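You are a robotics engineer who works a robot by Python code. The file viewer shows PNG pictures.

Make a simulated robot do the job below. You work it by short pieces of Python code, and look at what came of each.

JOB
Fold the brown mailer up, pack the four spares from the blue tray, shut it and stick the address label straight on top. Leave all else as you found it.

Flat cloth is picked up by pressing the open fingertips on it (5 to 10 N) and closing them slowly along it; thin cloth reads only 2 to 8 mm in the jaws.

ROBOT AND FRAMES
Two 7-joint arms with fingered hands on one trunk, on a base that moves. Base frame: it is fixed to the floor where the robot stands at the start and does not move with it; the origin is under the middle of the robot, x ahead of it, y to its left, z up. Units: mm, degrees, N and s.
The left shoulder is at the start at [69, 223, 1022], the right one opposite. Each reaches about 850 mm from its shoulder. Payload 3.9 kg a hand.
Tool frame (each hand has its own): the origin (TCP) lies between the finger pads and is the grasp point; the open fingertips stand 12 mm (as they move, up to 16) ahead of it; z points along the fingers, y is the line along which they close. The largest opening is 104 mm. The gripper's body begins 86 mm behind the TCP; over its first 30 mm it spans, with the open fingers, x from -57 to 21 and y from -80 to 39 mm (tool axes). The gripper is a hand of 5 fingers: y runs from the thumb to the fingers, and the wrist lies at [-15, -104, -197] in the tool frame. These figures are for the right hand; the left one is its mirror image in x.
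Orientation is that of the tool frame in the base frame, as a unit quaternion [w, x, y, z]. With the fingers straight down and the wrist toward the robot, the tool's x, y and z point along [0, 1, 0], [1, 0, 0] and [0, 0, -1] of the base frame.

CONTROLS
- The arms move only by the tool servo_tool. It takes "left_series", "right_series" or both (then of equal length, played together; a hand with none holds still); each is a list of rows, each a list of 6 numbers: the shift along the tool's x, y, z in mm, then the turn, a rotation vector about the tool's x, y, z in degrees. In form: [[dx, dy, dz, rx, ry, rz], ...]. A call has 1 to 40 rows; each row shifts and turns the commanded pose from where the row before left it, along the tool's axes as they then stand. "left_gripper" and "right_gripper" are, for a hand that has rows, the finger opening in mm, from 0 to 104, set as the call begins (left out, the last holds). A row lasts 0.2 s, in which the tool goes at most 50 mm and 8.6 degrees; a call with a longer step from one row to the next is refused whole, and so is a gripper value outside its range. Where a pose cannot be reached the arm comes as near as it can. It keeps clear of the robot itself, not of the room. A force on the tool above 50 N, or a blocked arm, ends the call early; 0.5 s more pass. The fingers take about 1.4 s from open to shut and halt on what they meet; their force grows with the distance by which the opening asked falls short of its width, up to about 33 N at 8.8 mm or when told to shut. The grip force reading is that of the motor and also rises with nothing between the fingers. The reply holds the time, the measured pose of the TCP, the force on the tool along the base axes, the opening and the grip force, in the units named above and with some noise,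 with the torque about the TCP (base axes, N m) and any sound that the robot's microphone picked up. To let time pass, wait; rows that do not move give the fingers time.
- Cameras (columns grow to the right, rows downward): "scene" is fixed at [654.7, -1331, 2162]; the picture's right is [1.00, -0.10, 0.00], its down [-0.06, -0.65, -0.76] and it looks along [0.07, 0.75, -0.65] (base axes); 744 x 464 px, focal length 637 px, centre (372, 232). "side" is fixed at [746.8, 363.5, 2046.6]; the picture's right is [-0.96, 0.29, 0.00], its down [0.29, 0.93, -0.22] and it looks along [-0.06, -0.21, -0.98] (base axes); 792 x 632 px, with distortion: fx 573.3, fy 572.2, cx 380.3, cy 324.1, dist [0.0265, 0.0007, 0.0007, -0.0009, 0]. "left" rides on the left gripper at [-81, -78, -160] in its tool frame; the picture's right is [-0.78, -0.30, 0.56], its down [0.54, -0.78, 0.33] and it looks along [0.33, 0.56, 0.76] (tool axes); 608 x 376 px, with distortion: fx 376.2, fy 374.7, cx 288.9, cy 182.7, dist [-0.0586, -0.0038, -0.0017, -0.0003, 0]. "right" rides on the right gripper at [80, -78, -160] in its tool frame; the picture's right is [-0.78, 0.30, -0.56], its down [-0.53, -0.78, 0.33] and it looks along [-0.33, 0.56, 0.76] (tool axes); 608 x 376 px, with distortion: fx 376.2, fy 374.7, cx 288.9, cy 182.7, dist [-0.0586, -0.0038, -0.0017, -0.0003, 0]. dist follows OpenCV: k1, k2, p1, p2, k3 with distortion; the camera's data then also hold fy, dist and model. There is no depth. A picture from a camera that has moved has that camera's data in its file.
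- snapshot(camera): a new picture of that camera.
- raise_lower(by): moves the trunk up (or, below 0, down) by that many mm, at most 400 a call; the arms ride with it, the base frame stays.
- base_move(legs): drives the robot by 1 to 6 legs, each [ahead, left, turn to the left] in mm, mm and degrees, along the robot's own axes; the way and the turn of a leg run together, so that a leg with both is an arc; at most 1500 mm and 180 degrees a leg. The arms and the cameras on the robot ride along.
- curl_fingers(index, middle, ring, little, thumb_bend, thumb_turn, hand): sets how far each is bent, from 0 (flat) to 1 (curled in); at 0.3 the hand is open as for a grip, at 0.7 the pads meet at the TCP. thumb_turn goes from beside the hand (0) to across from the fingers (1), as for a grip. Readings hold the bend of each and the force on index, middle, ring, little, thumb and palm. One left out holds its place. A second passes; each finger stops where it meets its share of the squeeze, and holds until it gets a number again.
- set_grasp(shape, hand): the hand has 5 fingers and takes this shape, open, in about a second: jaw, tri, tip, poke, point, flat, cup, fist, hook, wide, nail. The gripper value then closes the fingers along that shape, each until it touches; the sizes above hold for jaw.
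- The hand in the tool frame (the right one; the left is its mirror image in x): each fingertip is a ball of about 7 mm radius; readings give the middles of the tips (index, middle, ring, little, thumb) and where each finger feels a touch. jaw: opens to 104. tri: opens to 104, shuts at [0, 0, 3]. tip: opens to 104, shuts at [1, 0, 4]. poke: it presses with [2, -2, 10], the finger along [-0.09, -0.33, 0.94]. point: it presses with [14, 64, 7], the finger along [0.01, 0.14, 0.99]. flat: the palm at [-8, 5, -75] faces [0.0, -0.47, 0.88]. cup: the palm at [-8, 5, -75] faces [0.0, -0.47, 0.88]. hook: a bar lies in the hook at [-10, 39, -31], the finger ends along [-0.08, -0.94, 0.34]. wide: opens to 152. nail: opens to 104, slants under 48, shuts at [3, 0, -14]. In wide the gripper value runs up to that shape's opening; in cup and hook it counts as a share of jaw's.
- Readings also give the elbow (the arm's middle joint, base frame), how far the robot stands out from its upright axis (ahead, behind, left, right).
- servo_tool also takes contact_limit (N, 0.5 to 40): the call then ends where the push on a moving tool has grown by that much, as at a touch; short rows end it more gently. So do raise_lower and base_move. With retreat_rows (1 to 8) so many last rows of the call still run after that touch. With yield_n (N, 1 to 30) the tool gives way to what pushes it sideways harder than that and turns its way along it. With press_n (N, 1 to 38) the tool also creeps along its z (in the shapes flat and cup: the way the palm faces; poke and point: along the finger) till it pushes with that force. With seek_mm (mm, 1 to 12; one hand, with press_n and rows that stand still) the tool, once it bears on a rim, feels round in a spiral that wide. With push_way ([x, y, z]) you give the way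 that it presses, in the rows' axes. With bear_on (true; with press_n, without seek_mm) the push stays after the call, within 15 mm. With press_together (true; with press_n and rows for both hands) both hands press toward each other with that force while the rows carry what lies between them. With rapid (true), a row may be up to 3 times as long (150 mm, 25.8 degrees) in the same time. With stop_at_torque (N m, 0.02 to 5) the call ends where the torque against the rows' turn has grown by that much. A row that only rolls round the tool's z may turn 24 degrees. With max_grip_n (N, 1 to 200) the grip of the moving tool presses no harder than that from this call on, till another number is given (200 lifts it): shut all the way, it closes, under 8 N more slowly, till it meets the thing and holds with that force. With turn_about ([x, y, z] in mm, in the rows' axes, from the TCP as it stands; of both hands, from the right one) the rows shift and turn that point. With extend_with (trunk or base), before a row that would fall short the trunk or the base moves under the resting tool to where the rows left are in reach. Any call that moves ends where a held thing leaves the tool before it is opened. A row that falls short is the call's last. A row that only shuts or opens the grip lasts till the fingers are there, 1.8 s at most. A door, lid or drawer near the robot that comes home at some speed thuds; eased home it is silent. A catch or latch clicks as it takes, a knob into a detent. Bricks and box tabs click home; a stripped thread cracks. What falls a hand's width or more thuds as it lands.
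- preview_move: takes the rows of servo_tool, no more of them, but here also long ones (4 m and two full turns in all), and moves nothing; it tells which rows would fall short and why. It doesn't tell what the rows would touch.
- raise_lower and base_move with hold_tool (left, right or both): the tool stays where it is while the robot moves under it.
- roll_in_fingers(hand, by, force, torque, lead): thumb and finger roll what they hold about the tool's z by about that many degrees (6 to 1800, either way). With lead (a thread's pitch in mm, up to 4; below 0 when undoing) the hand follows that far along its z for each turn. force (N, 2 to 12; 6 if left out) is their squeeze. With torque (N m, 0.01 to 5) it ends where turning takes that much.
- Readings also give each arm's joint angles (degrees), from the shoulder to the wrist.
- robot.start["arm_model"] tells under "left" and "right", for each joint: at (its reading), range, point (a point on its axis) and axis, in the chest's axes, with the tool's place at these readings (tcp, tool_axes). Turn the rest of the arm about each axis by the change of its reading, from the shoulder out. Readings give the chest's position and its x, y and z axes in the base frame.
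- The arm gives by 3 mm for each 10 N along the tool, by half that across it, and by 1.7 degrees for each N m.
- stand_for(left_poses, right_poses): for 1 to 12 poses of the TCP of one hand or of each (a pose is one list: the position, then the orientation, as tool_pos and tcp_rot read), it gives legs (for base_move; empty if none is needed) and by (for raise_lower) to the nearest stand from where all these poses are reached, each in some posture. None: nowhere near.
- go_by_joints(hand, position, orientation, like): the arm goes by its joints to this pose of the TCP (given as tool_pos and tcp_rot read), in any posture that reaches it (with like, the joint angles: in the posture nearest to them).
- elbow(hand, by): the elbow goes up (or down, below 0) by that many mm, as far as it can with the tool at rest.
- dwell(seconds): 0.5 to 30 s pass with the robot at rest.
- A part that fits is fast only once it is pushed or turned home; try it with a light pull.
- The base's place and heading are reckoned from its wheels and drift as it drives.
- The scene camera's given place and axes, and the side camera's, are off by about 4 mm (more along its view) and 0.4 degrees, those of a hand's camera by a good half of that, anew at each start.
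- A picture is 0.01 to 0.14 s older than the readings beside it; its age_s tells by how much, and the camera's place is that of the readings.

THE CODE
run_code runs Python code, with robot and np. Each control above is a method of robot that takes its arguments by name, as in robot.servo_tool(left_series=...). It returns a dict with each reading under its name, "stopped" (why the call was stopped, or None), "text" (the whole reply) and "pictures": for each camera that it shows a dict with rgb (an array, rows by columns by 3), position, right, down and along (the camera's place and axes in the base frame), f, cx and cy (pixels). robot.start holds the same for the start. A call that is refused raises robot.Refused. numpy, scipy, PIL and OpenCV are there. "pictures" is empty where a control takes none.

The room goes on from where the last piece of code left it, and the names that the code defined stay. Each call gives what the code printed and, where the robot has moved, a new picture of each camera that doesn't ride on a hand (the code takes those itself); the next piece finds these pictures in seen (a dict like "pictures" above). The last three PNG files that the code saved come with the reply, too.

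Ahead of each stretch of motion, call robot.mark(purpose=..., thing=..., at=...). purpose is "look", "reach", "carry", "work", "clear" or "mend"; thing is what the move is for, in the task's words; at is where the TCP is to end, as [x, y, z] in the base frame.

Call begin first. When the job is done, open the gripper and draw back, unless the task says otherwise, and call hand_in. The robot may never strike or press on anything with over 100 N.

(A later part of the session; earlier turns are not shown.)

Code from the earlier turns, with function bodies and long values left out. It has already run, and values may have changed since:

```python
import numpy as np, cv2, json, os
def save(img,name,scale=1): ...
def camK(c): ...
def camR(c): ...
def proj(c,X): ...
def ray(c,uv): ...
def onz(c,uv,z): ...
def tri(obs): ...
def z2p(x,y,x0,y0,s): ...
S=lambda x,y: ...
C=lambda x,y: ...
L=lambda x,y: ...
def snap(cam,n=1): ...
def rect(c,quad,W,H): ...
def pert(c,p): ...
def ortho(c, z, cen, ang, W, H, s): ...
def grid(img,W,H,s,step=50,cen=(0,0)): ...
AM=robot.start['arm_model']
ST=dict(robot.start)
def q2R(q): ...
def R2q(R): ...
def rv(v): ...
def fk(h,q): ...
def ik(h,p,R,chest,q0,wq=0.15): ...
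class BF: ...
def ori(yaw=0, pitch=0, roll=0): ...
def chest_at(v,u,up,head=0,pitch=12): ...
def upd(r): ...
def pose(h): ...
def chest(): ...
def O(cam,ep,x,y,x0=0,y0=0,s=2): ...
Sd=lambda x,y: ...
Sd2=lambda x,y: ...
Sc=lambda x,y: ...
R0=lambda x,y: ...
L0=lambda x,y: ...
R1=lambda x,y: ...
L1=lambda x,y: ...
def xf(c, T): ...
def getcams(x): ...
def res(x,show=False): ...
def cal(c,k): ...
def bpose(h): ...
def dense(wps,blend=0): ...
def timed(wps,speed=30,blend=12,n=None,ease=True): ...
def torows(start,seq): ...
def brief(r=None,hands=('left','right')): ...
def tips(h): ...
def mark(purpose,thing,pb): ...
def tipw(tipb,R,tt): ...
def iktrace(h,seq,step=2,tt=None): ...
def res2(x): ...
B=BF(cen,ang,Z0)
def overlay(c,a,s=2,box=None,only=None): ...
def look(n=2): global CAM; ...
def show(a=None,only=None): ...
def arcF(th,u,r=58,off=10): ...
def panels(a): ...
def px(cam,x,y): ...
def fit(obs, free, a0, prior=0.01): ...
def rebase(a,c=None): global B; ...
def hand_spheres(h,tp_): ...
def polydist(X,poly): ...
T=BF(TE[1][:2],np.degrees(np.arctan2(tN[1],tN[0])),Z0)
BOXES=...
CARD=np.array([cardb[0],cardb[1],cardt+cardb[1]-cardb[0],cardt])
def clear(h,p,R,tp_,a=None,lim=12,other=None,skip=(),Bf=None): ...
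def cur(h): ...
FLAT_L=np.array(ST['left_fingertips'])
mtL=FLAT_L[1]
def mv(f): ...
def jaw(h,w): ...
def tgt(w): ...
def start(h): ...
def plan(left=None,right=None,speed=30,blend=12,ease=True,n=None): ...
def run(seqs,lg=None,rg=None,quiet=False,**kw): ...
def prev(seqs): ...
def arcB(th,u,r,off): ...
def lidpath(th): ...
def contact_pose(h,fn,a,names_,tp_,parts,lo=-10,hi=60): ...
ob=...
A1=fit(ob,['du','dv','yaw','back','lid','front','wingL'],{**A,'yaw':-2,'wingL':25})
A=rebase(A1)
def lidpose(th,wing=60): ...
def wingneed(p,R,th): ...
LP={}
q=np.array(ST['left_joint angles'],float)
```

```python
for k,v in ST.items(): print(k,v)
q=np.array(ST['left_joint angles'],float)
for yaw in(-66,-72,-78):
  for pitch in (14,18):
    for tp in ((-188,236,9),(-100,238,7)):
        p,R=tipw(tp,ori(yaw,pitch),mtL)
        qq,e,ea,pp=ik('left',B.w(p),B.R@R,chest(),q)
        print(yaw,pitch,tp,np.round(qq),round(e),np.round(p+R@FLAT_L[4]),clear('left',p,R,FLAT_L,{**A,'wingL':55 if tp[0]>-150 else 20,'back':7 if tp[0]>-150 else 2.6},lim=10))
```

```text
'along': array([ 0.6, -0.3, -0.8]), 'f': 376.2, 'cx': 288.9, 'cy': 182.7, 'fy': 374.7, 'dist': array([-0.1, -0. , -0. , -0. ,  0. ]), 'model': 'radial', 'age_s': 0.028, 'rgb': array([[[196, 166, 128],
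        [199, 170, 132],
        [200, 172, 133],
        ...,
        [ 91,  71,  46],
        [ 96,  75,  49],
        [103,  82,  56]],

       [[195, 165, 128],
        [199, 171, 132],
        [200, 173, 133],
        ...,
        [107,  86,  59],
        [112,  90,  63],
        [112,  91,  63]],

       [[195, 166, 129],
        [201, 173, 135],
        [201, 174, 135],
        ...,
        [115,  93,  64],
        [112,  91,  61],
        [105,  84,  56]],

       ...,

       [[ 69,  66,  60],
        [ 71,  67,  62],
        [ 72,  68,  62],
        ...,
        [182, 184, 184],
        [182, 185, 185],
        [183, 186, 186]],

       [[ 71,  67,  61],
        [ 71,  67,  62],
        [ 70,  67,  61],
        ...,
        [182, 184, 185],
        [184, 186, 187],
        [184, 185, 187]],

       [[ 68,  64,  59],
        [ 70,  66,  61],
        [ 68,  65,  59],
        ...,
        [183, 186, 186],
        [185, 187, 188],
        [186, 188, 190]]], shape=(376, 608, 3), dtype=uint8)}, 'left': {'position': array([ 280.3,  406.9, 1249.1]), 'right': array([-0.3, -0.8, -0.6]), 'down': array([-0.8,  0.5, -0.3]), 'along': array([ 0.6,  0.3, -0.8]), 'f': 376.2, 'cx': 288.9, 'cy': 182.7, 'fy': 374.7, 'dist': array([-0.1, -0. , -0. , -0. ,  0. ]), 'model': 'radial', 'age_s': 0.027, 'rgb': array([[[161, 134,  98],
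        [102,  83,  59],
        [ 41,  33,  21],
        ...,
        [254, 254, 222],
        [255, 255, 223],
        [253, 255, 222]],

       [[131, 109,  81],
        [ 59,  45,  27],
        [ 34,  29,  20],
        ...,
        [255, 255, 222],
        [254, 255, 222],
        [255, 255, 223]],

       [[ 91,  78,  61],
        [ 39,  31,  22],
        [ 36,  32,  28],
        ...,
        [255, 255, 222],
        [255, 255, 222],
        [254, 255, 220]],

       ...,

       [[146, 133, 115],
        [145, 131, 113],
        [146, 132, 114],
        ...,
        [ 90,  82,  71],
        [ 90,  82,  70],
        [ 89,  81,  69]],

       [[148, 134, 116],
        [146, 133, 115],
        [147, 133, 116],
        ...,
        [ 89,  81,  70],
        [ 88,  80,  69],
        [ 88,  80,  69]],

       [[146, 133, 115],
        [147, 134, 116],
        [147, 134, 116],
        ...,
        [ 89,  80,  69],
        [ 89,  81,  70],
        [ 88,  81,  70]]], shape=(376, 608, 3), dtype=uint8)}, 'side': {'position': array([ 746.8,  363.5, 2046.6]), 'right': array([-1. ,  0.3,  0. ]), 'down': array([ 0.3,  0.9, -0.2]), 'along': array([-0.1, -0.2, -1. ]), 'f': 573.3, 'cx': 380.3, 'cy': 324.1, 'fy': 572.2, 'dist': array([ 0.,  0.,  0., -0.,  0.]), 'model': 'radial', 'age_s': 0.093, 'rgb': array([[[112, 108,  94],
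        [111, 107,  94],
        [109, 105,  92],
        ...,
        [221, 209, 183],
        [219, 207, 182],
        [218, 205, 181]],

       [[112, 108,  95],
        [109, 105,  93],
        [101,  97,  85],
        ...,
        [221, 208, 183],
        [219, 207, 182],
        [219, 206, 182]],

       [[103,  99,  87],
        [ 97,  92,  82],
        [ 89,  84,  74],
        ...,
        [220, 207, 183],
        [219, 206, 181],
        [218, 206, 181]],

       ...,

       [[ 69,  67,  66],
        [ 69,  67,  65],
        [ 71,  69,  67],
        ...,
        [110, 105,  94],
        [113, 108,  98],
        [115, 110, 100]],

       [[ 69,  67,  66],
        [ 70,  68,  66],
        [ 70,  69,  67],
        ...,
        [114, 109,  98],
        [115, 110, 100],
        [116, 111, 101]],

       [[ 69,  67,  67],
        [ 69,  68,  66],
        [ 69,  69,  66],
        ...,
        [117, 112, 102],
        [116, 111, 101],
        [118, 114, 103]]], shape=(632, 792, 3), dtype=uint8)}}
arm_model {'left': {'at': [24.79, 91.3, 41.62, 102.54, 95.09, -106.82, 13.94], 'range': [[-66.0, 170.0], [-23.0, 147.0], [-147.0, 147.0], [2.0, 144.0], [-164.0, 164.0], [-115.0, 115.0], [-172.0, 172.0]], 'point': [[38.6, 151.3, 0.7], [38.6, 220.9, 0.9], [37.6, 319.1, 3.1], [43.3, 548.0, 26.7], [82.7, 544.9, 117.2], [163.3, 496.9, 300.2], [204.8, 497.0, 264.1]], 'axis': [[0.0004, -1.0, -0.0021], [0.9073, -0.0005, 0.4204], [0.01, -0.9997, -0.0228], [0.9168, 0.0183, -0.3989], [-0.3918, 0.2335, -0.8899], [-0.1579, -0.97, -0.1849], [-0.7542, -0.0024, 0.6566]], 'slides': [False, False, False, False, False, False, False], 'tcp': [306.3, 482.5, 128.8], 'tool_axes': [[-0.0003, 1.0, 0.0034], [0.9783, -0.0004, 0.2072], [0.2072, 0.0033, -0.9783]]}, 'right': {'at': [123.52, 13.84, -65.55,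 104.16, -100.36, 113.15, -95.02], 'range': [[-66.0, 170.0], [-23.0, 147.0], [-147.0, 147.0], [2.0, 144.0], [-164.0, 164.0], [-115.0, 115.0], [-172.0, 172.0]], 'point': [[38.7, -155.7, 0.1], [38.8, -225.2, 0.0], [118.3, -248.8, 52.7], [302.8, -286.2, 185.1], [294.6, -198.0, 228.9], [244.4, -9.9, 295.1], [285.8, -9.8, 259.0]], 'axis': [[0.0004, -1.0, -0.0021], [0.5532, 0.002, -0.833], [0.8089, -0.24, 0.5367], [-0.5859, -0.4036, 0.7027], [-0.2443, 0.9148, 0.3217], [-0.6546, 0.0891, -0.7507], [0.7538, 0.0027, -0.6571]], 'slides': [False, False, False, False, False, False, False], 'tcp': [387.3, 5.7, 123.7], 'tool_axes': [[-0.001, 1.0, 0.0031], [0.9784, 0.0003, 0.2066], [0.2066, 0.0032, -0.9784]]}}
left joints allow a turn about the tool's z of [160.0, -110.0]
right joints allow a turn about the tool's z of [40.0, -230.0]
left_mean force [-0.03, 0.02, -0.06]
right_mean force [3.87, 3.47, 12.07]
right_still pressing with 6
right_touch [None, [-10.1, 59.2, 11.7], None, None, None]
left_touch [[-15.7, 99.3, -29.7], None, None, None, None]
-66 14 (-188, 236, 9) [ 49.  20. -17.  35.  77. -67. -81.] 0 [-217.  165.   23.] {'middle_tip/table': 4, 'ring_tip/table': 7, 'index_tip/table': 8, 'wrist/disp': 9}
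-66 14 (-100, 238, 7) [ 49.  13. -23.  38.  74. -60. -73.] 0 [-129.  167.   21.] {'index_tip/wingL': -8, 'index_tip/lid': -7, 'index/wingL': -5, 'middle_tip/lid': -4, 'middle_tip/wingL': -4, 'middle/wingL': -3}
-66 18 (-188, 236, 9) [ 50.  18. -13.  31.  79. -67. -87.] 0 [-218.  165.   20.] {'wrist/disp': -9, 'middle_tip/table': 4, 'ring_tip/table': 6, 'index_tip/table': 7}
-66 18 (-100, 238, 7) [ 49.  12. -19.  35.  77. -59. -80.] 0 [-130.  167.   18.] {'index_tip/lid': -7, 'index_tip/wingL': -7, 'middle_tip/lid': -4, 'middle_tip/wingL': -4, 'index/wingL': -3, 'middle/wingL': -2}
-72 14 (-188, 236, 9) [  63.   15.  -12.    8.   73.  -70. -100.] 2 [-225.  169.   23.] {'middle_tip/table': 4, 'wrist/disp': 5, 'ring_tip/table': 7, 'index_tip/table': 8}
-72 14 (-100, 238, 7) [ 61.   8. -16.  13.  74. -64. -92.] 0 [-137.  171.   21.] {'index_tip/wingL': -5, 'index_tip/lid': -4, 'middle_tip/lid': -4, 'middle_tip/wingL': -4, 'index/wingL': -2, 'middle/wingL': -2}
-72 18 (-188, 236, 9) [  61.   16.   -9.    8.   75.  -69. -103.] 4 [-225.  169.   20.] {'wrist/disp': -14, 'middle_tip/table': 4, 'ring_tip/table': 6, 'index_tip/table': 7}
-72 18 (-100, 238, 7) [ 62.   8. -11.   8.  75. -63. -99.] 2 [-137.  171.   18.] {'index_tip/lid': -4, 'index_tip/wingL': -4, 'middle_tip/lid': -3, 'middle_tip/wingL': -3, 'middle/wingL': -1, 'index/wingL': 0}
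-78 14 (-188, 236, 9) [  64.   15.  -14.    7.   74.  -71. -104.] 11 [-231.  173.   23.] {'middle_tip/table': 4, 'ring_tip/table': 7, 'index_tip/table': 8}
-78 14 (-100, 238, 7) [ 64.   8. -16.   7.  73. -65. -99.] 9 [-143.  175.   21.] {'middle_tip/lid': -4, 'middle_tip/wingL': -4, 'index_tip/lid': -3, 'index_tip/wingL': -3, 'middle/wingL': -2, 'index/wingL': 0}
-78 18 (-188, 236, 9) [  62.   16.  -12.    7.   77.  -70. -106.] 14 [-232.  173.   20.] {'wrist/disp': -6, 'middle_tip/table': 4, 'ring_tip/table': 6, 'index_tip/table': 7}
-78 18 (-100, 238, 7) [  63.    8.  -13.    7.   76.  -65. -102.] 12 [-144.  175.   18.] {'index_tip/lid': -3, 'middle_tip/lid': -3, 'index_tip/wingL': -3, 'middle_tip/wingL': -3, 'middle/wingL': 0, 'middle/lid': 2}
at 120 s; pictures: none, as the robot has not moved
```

```python
def lidpose(th):
    f=np.clip((th-10)/60,0,1); g=np.clip((th-90)/50,0,1)
    R=ori(-66-18*f+6*g,14+6*f-10*g)
    return contact_pose('left',lambda off:tipw(arcB(th,-98+14*np.clip((th-9)/16,0,1),163,off),R,mtL),{**A,'back':th,'lid':0},['lid'],FLAT_L,['index','middle','ring'])
LP={}
q=np.array(ST['left_joint angles'],float)
for th in (10,14,20,30,45,60,75,90,105,120,130,140,150):
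    (p,R),off=lidpose(th); LP[th]=(p,R)
    q,e,ea,pp=ik('left',B.w(p),B.R@R,chest(),q)
    a={**A,'back':th,'lid':0,'wingL':60}
    print(th,off,np.round(p+R@mtL),np.round(q),round(e),clear('left',p,R,FLAT_L,a,lim=4,skip=('lid',),other=cur('right')),'| R',clear(*cur('right'),a,lim=12,skip=('base','table','front')))
ent=[tipw((-205,170,100),ori(-62,13),mtL),tipw((-196,234,22),ori(-57,13),mtL),tipw((-180,237,7.5),ori(-58,13),mtL),tipw((-100,238,7),ori(-66,14),mtL)]
s=plan(left=ent,speed=30)
for p,R in s['left']: print(np.round(p+R@mtL),clear('left',p,R,FLAT_L,A,lim=14))
prev(s)
```

```text
10 26.0 [-97. 242.   3.] [ 51.  12. -22.  34.  74. -60. -76.] 0 {'middle_tip/table': -2, 'index/wingL': 0, 'index_tip/wingL': 0, 'ring_tip/table': 0, 'index_tip/table': 1, 'middle/wingL': 4} | R {}
14 30.0 [-94. 242.  10.] [ 53.  13. -27.  33.  79. -59. -77.] 0 {'index/wingL': 0, 'index_tip/wingL': 0} | R {}
20 33.5 [-88. 241.  24.] [ 55.  13. -29.  32.  82. -60. -78.] 0 {'index/wingL': 0, 'index_tip/wingL': 0, 'thumb_tip/wingL': 2} | R {}
30 37.0 [-84. 236.  49.] [ 56.  14. -31.  33.  85. -63. -78.] 0 {'thumb_tip/wingL': -1, 'index/wingL': 0, 'index_tip/wingL': 0} | R {}
45 39.5 [-84. 220.  87.] [ 57.  17. -34.  39.  89. -68. -76.] 0 {'index/wingL': 0, 'index_tip/wingL': 0, 'thumb_tip/wingL': 1} | R {}
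60 39.0 [-84. 192. 122.] [ 56.  22. -36.  49.  94. -72. -73.] 0 {'index/wingL': 0, 'index_tip/wingL': 0, 'thumb_tip/wingL': 3} | R {}
75 37.0 [-84. 154. 148.] [ 54.  28. -38.  62.  97. -72. -67.] 0 {'index/wingL': 0, 'index_tip/wingL': 0} | R {}
90 35.0 [-84. 112. 163.] [ 49.  34. -39.  78.  98. -69. -59.] 0 {'index/wingL': 0, 'index_tip/wingL': 0, 'thumb_tip/wingL': 3} | R {}
105 32.5 [-84.  66. 166.] [ 45.  42. -41.  94.  95. -64. -47.] 0 {'index/wingL': 0, 'index_tip/wingL': 0, 'thumb_tip/wingL': 2} | R {}
120 28.5 [-84.  20. 155.] [ 42.  48. -44. 107.  90. -60. -36.] 0 {'index/wingL': 1, 'index_tip/wingL': 1, 'thumb_tip/wingL': 2} | R {}
130 25.5 [-84.  -9. 141.] [ 41.  52. -47. 114.  86. -56. -30.] 0 {'index/wingL': 3, 'index_tip/wingL': 3, 'thumb_tip/wingL': 3} | R {'wrist/tuck': 2}
140 22.0 [-84. -34. 122.] [ 39.  54. -50. 119.  80. -54. -24.] 0 {} | R {'wrist/tuck': -30, 'flange/tuck': -30, 'flange/lid': -10, 'palm/lid': -6, 'cam/tuck': -6, 'ring/lid': -3}
150 18.0 [-84. -56.  97.] [ 35.  55. -52. 121.  76. -50. -23.] 0 {} | R {'thumb/lid': -16, 'index/lid': -11, 'little/lid': -11, 'flange/tuck': -11, 'thumb/tuck': -9, 'ring/lid': -7}
[-148.   18.  155.] {}
[-156.   40.  147.] {}
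[-167.   70.  136.] {}
[-178.   99.  126.] {}
[-189.  129.  115.] {}
[-200.  158.  104.] {}
[-203.  181.   86.] {}
[-201.  200.   63.] {}
[-198.  219.   40.] {}
[-190.  234.   19.] {'index_tip/wingL': 11, 'middle_tip/wingL': 12}
[-165.  237.    8.] {'index_tip/wingL': 2, 'middle/wingL': 3, 'middle_tip/wingL': 3, 'middle_tip/table': 3, 'index/wingL': 4, 'ring_tip/table': 6}
[-134.  238.    7.] {'index/wingL': -11, 'middle/wingL': -11, 'index_tip/wingL': -10, 'middle_tip/wingL': -8, 'ring/wingL': -6, 'ring_tip/wingL': -5}
[-111.  238.    7.] {'ring/wingL': -9, 'middle_tip/wingL': -9, 'ring_tip/wingL': -8, 'middle/wingL': -6, 'index_tip/wingL': -6, 'middle_tip/lid': -5}
[-100.  238.    7.] {'little_tip/wingL': -9, 'little/wingL': -9, 'middle_tip/lid': -8, 'ring_tip/wingL': -8, 'ring/wingL': -5, 'index_tip/lid': -4}
every row is in reach
at 120 s; pictures: scene, side
```

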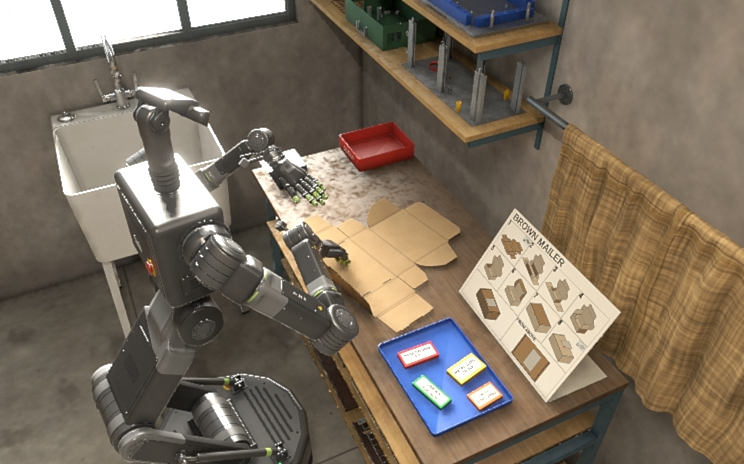

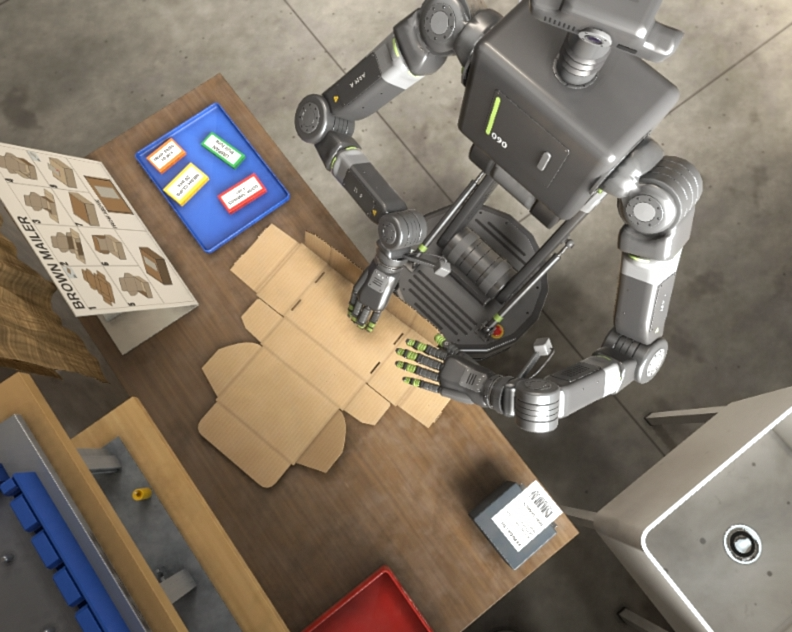

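```python
ent=[tipw((-205,170,100),ori(-62,13),mtL),tipw((-200,232,18),ori(-57,13),mtL),tipw((-184,237,7.5),ori(-58,13),mtL),tipw((-101,239,7),ori(-66,14),mtL),LP[14],LP[20],LP[30]]
s1=plan(left=ent[:3],speed=36)['left']
# slower from the wing's edge on
W=[start('left')]+ent
pa=timed([start('left')]+ent[:3],34,10,ease=False); pb=timed(ent[2:],14,6,ease=False)
seq=pa+pb
print(min([min(list(clear('left',p,R,FLAT_L,None,lim=30,skip=('table',)).values())+[30]) for p,R in seq]),len(seq))
pr,Rr=start('right'); n=len(seq)
sr=[(pr+np.array([0,0,-3.2])*min(1,(i+1)/5),Rr) for i in range(n)]
if prev({'left':seq,'right':sr}):
    mark('work','back wall of the mailer',LP[30][0])
    r=run({'left':seq,'right':sr})
    look(2); A={**A,'back':30,'lid':0,'wingL':55}; show(A)
```

```text
28 18
every row is in reach
right off aim by [ 0.1  3.4 10.6]
  # left_touch: [-, -, -, -, [-49.7, 60.5, -46.6]]
  # right_touch: [-, [-9.2, 65.9, 11.5], -, -, -]
  # left joints allow a turn about the tool's z of: [10.0, -160.0]
  # right joints allow a turn about the tool's z of: [40.0, -230.0]
left p [-171.6  197.4    0.1] F [-2.7  1.3 -4.6] w 96.0 ff [0.0, 0.1, 0.0, 0.1, 4.6, 0.0] q [ 54.  10. -16.  34.  70. -68. -78.]
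right p [-35.9 -72.7  10.5] F [ 3.4 -1.1 17.6] w 104.1 ff [0.0, 17.5, 0.1, 0.1, 0.1, 0.0] q [ 43.  28. -73. 119.  16. -86.  64.]
at 124 s; pictures: scene, side, a.png, b.png, c.png
```

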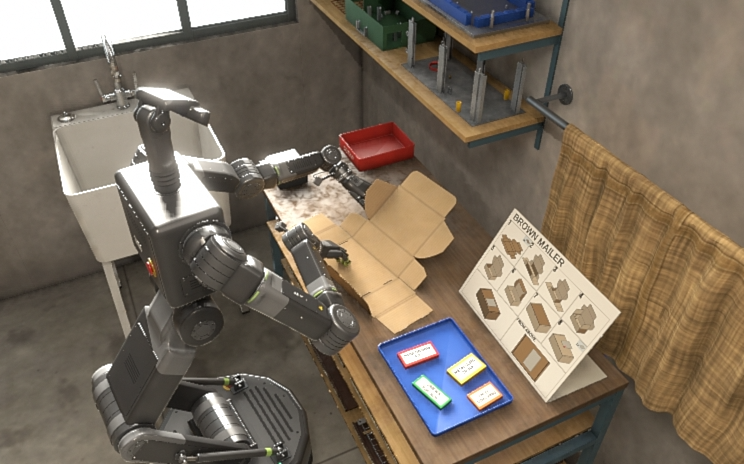

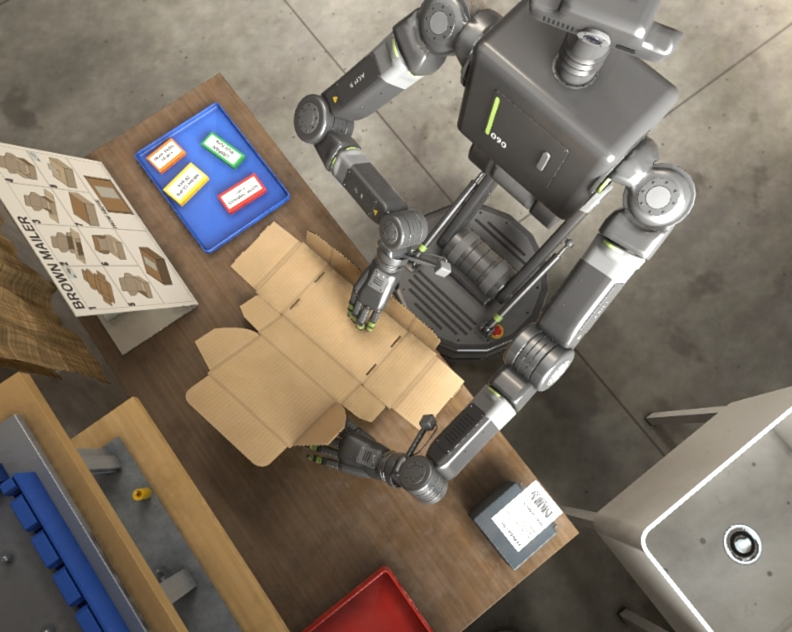

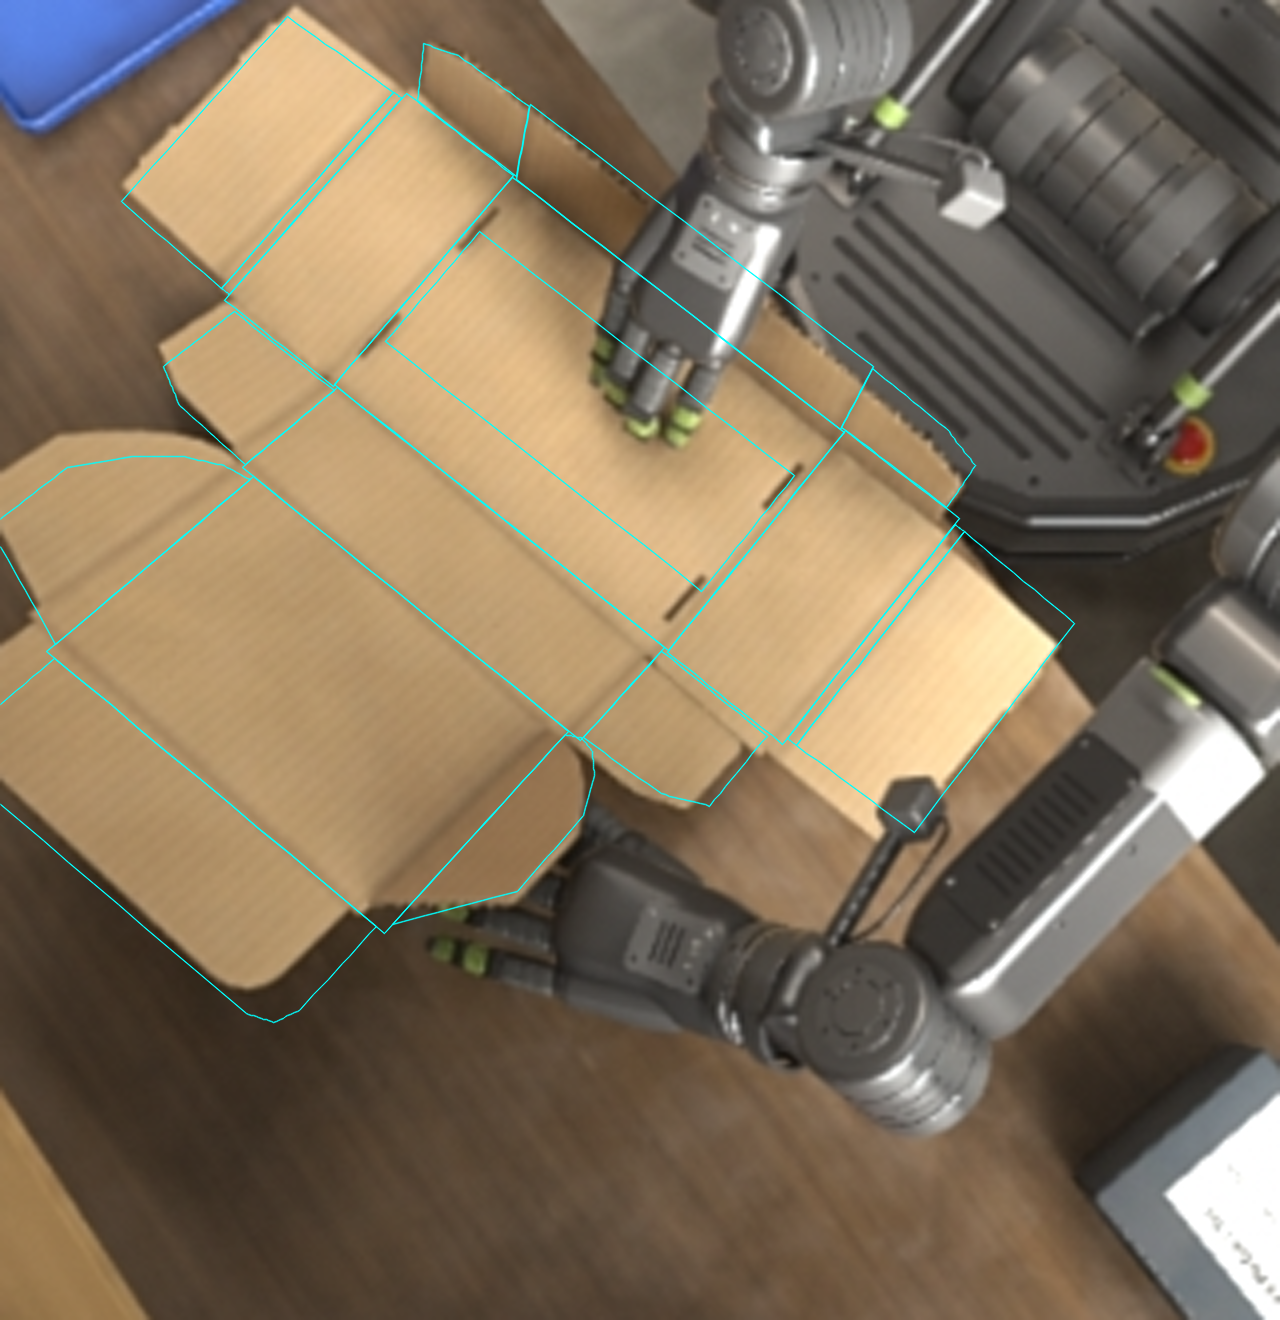

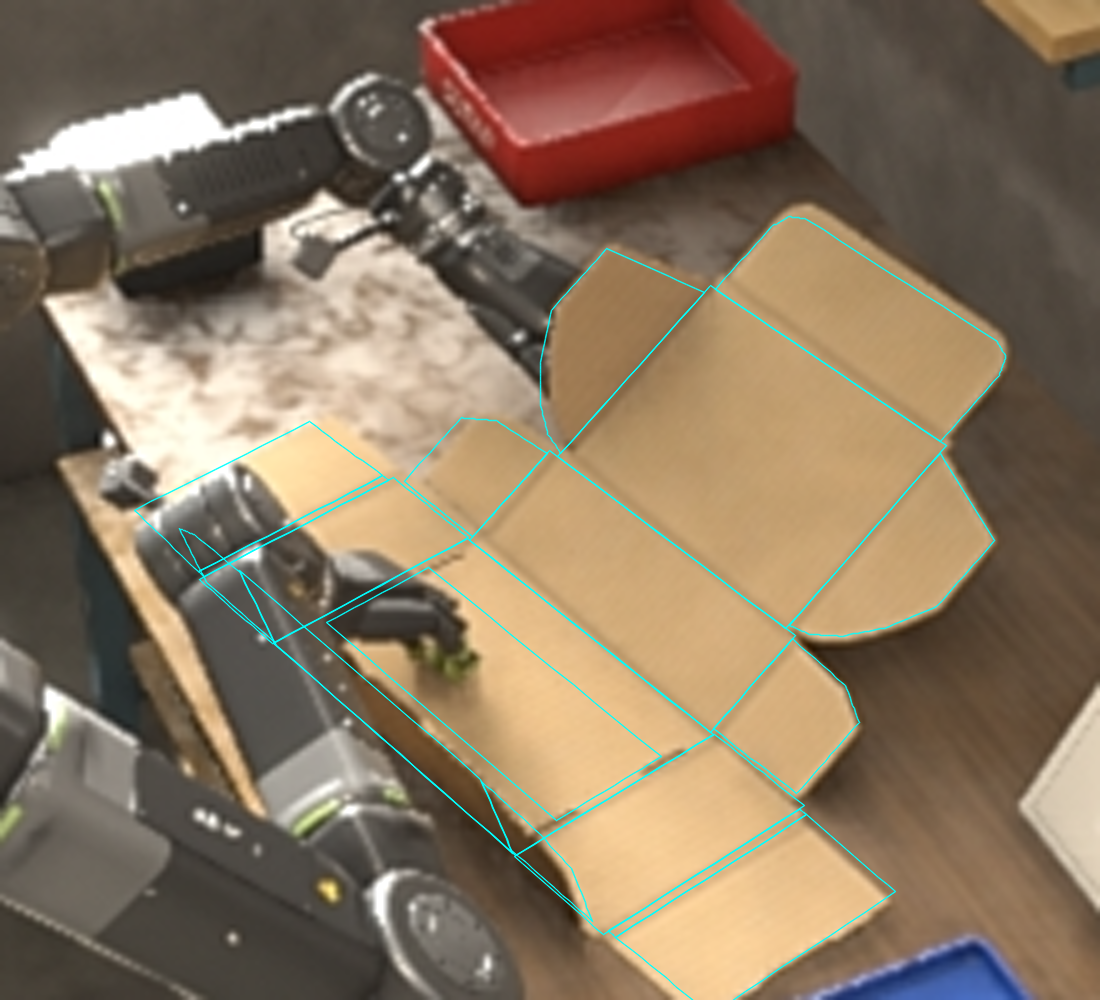

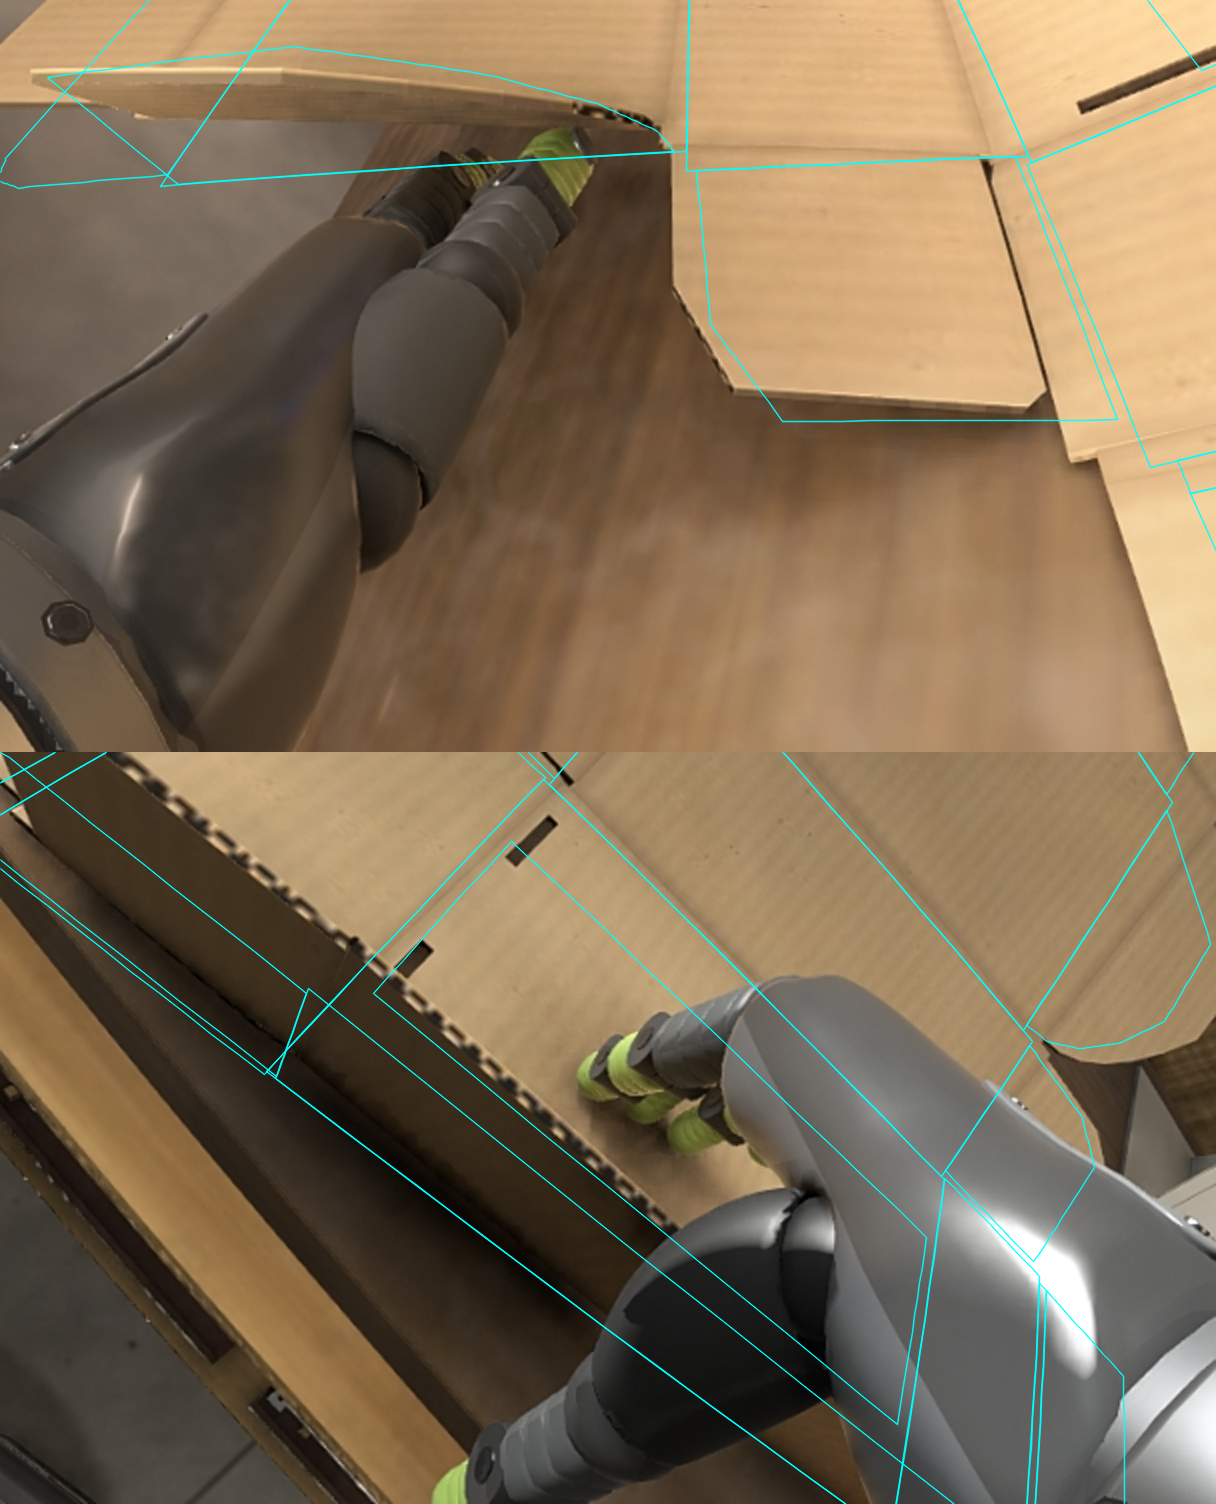

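```python
obs=[('side','inR',1,296,6),('side','inR',2,122,184),('side','inL',1,1057,650),('side','sideL',2,762,753),('side','lid',3,357,905),('side','lid',2,32,613),('side','backR',1,160,346),
('scene','wingR',5,992,540),('left','backL',1,1045,392),('left','backL',2,735,390),('left','backL',3,672,290),('left','wingL',5,32,70),('left','wingL',4,285,69),('left','sideL',2,1070,460)]
A=fit(obs,['du','dv','yaw','back','lid','wingL','backL','rx'],A); show(A)
print(tips('left').round(1),clear(*cur('left'),A,lim=14))
```

```text
{'front': 73.6, 'du': 2.7, 'dv': 3.7, 'yaw': -2.2, 'back': 35.5, 'lid': 0.9, 'frontL': 0, 'frontR': 0, 'rx': -1.0, 'dz': 0, 'wingL': 43.1, 'backL': 2.0}
res [ 0.4  0.8  1.7  0.4  1.8  0.4 21.   0.8  6.4  2.8  1.   0.1  0.1  1.6]
[[ -86.4  211.9   50.6]
 [ -83.2  236.7   47.7]
 [ -99.2  254.2   49.5]
 [-130.   269.3   55.1]
 [-119.5  171.3   59.7]] {'thumb_tip/wingL': 5, 'index/lid': 10, 'index/wingL': 10, 'index_tip/lid': 11, 'index_tip/wingL': 11, 'thumb_tip/lid': 12}
at 124 s; pictures: a.png, b.png, c.png
```

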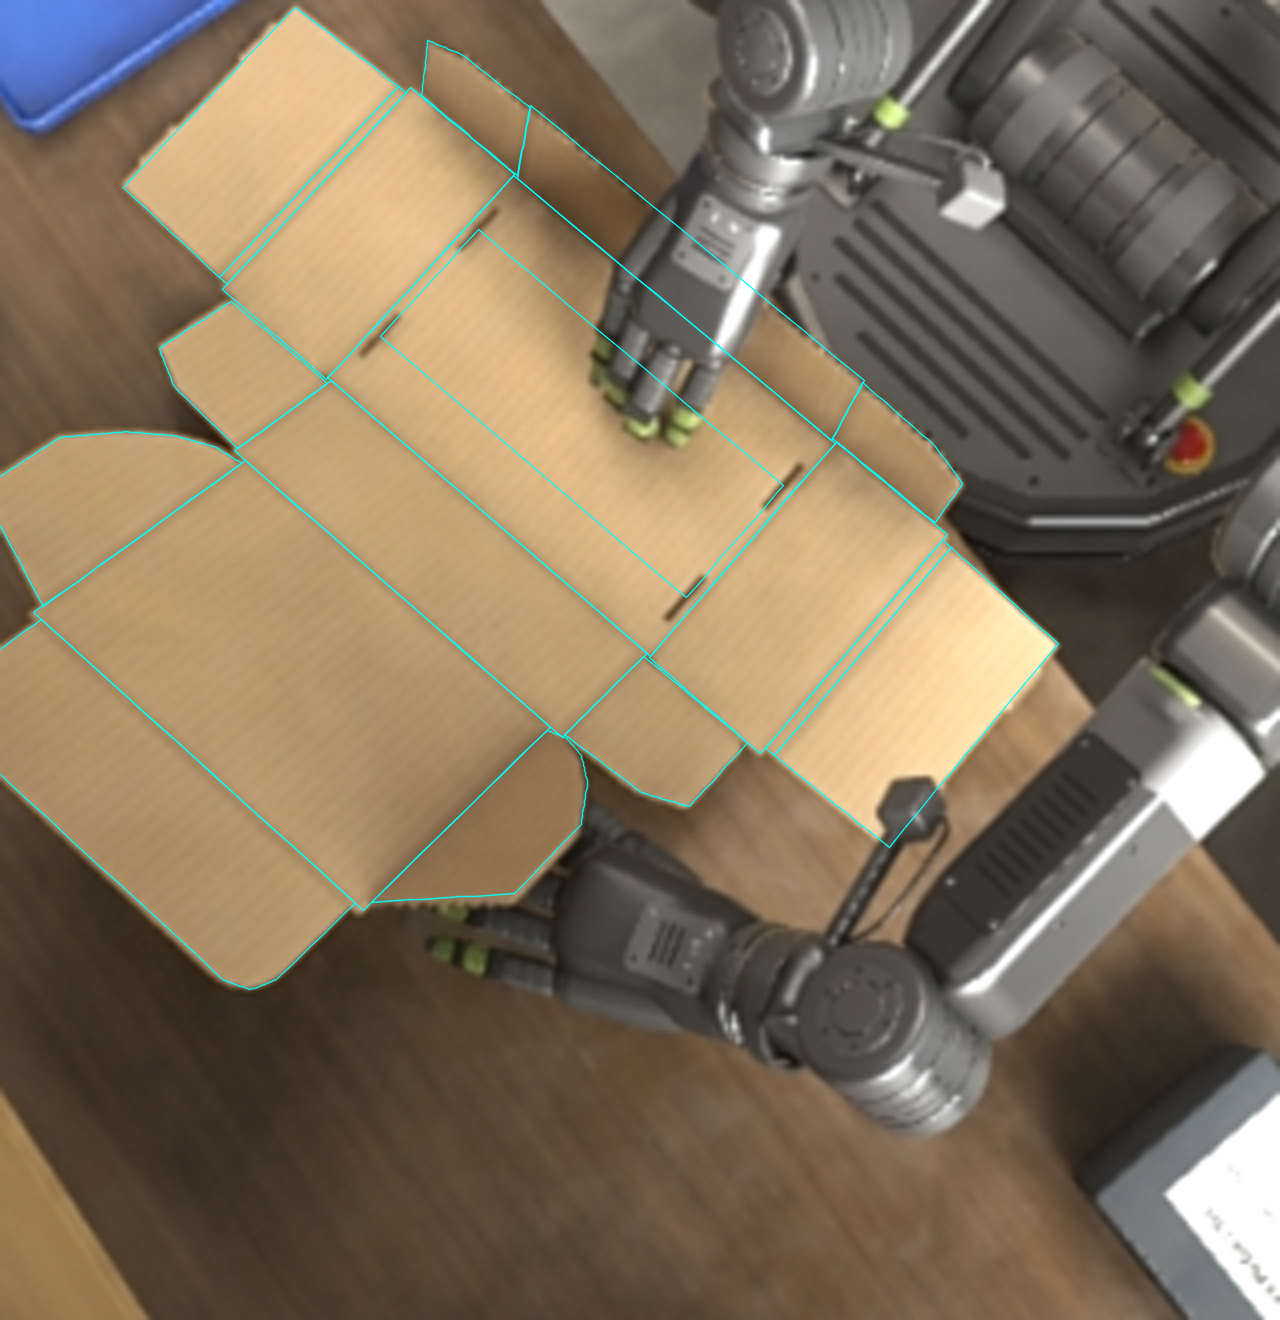

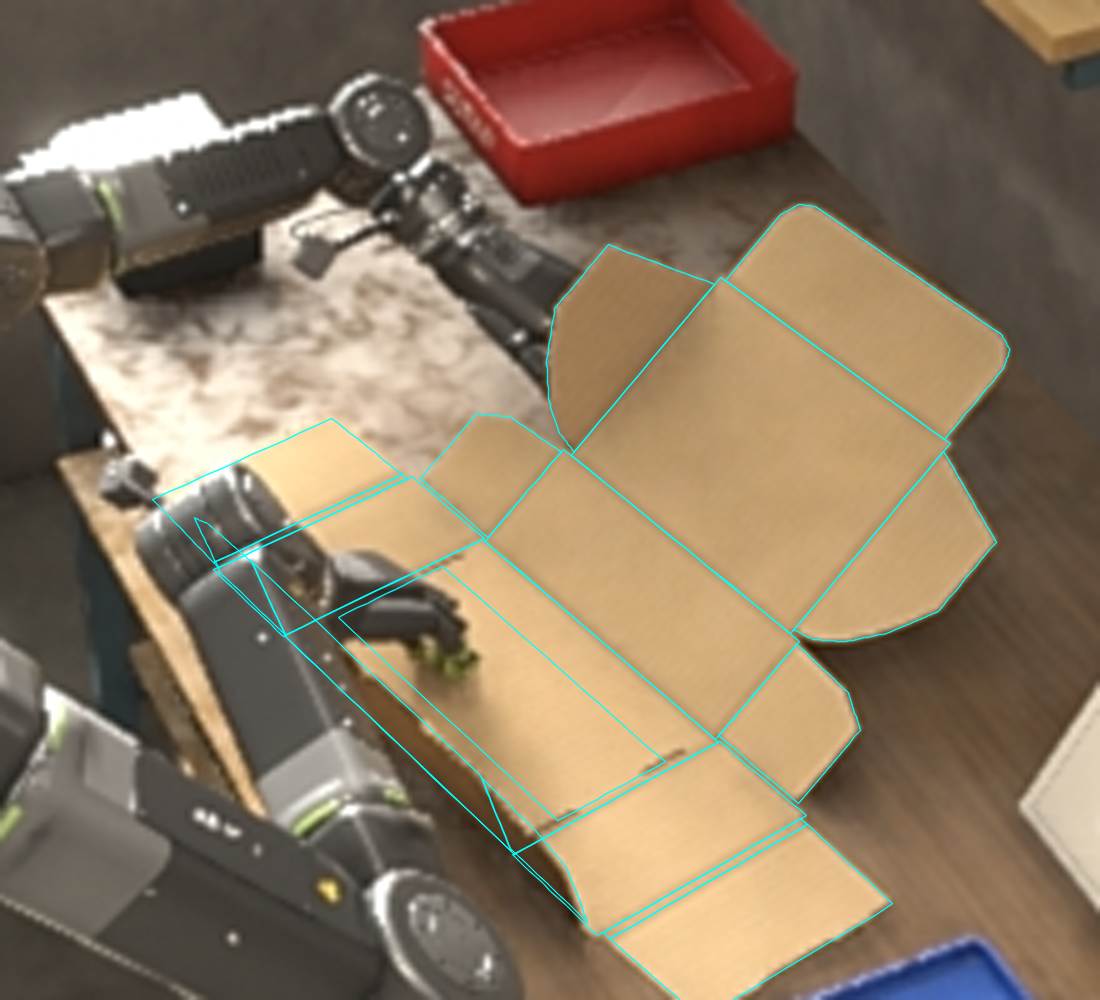

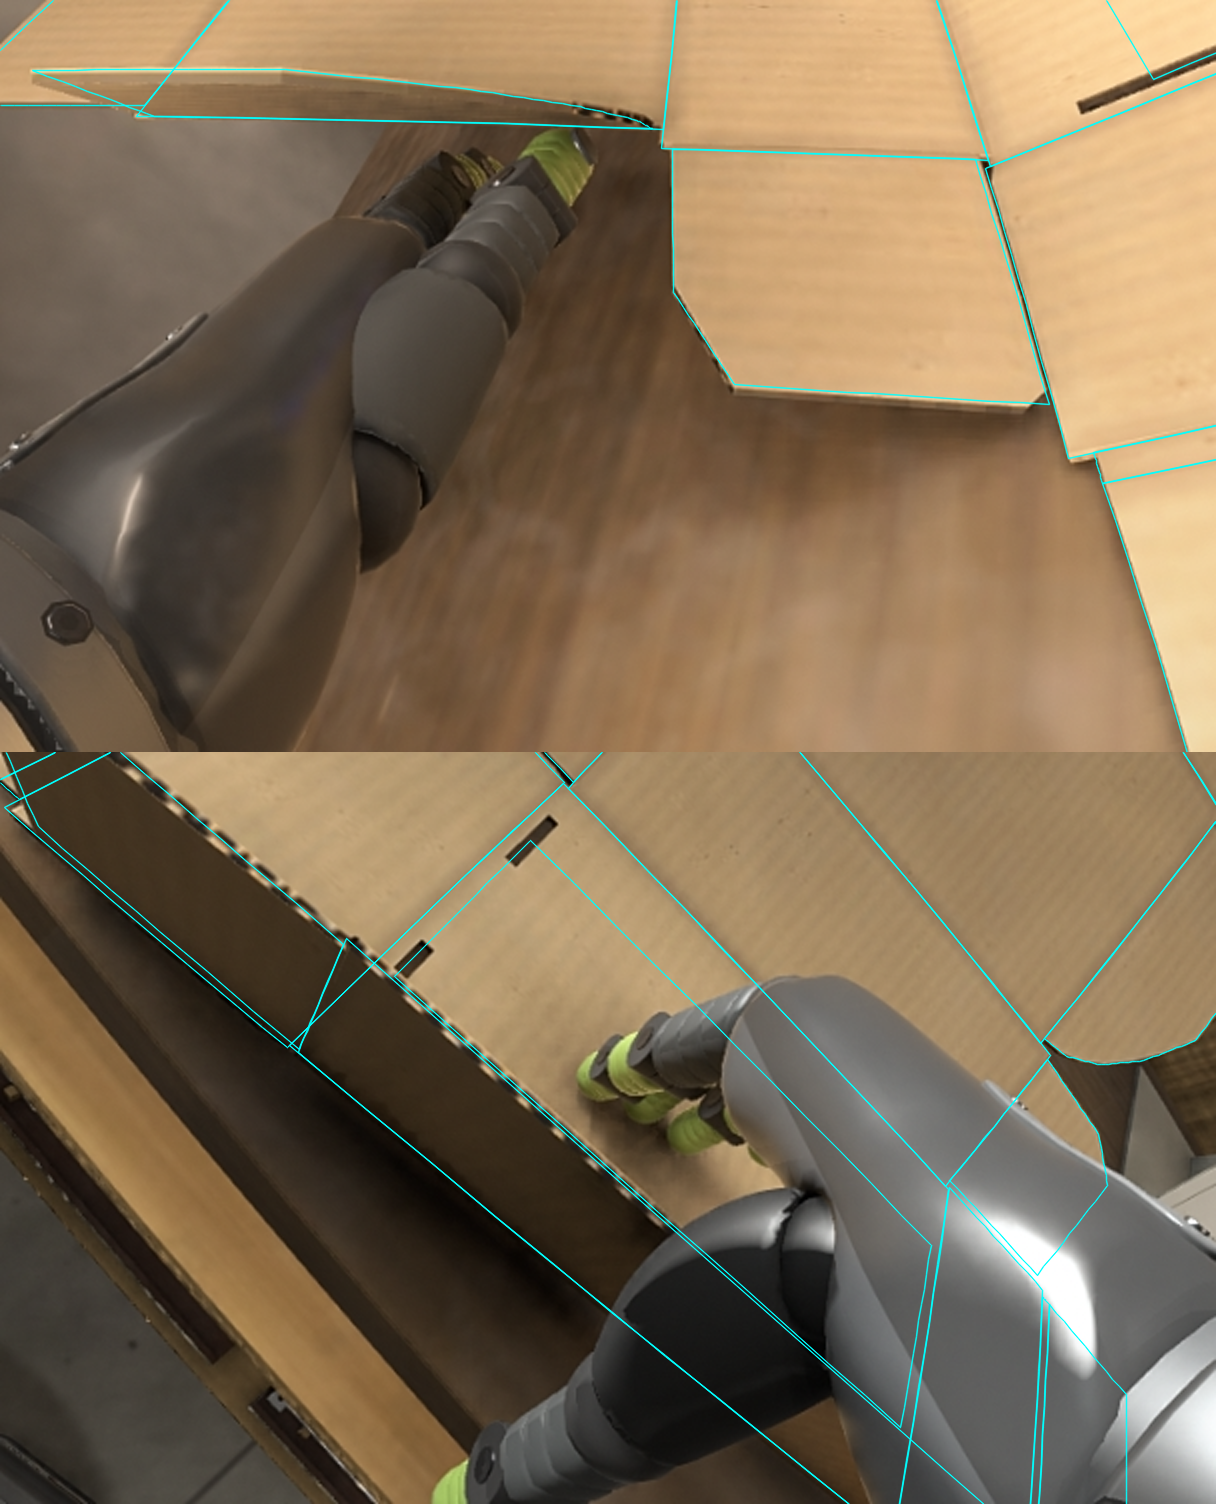

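```python
A['rx']=0; A['back']=34.5; A['backL']=0
A=rebase(A)
def lidpose(th):
    f=np.clip((th-30)/45,0,1); g=np.clip((th-90)/50,0,1)
    R=ori(-70-24*f+8*g,16+4*f-10*g,6*f)
    return contact_pose('left',lambda off:tipw(arcB(th,-80,163,off),R,mtL),{**A,'back':th,'lid':0},['lid'],FLAT_L,['index','middle','ring'],hi=70)
LP={}
q=np.array(ST['left_joint angles'],float)
for th in (45,60,75,90,105,120,126,132,140,146):
    (p,R),off=lidpose(th); LP[th]=(p,R)
    q,e,ea,pp=ik('left',B.w(p),B.R@R,chest(),q)
    a={**A,'back':th,'lid':0,'wingL':43}
    print(th,off,np.round(p+R@mtL),np.round(q),round(e),clear('left',p,R,FLAT_L,a,lim=12,skip=('lid',),other=cur('right')),'| R',clear(*cur('right'),a,lim=12,skip=('base','table','front')))
```

```text
frame [736.5  81.2 823.7] 32.7
45 39.0 [-80. 219.  88.] [ 62.  11. -23.  26.  79. -73. -87.] 0 {'thumb_tip/wingL': -7, 'index/wingL': 0, 'index_tip/wingL': 1, 'thumb/wingL': 8, 'middle/wingL': 11} | R {}
60 37.5 [-80. 190. 122.] [ 63.  14. -30.  31.  88. -78. -89.] 0 {'thumb_tip/wingL': -3, 'index/wingL': 0, 'index_tip/wingL': 0} | R {}
75 32.0 [-80. 150. 149.] [ 63.  19. -37.  40.  98. -82. -89.] 0 {'index/wingL': 0, 'index_tip/wingL': 0, 'thumb_tip/wingL': 1} | R {}
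90 31.5 [-80. 108. 163.] [ 56.  28. -41.  62. 102. -77. -78.] 0 {'thumb_tip/wingL': 0, 'index/wingL': 1, 'index_tip/wingL': 1} | R {}
105 31.0 [-80.  64. 165.] [ 51.  37. -44.  82. 101. -71. -65.] 0 {'thumb_tip/wingL': -1, 'index/wingL': 1, 'index_tip/wingL': 2} | R {}
120 29.0 [-80.  20. 156.] [ 47.  44. -46.  97.  96. -65. -55.] 0 {'thumb_tip/wingL': -1, 'index/wingL': 3, 'index_tip/wingL': 3} | R {}
126 27.5 [-80.   3. 148.] [ 46.  47. -48. 102.  94. -62. -51.] 0 {'thumb_tip/wingL': 0, 'index/wingL': 3, 'index_tip/wingL': 4} | R {}
132 26.0 [-80. -13. 139.] [ 45.  49. -49. 107.  92. -59. -47.] 0 {'thumb_tip/wingL': 2, 'index/wingL': 4, 'index_tip/wingL': 5} | R {'wrist/tuck': -1}
140 23.5 [-80. -33. 123.] [ 43.  51. -51. 112.  87. -56. -42.] 0 {'thumb_tip/wingL': 4, 'index/wingL': 6, 'index_tip/wingL': 6} | R {'wrist/tuck': -27, 'flange/tuck': -25, 'flange/lid': -4, 'palm/lid': -3, 'ring/lid': 0, 'middle/lid': 1}
146 21.0 [-80. -47. 109.] [ 40.  53. -52. 114.  86. -54. -42.] 0 {'index/wingL': 6, 'index_tip/wingL': 6, 'thumb_tip/wingL': 6} | R {'flange/tuck': -32, 'palm/lid': -19, 'palm/tuck': -19, 'cam/tuck': -17, 'wrist/tuck': -15, 'flange/lid': -14}
at 124 s; pictures: none, as the robot has not moved
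```

```python
s=plan(left=[LP[t] for t in (45,60,75,90,105,120)],speed=22,blend=10)
if prev(s):
    mark('work','back wall of the mailer',LP[120][0])
    r=run(s); brief(None,['right'])
    look(2); A={**A,'back':120,'lid':0,'wingL':45}; show(A)
```

```text
every row is in reach
  # left_touch: [-, -, -, -, [-47.6, 58.7, -40.2]]
  # right_touch: [-, [-10.0, 62.4, 10.7], -, -, -]
  # left joints allow a turn about the tool's z of: [140.0, -120.0]
left p [-177.9   13.9  110.2] F [-0.9  0.4  0.2] w 96.0 ff [0.0, 0.0, 0.0, 0.0, 1.2, 0.0] q [ 33.  20. -12.  97.  73. -93. -57.]
right p [-37.  -76.3  10.6] F [ 2.6  6.3 15.6] w 104.1 ff [0.0, 16.1, 0.0, 0.0, 0.0, 0.0] q [ 43.  28. -72. 118.  16. -86.  64.]
at 128 s; pictures: scene, side, a.png, b.png, c.png
```

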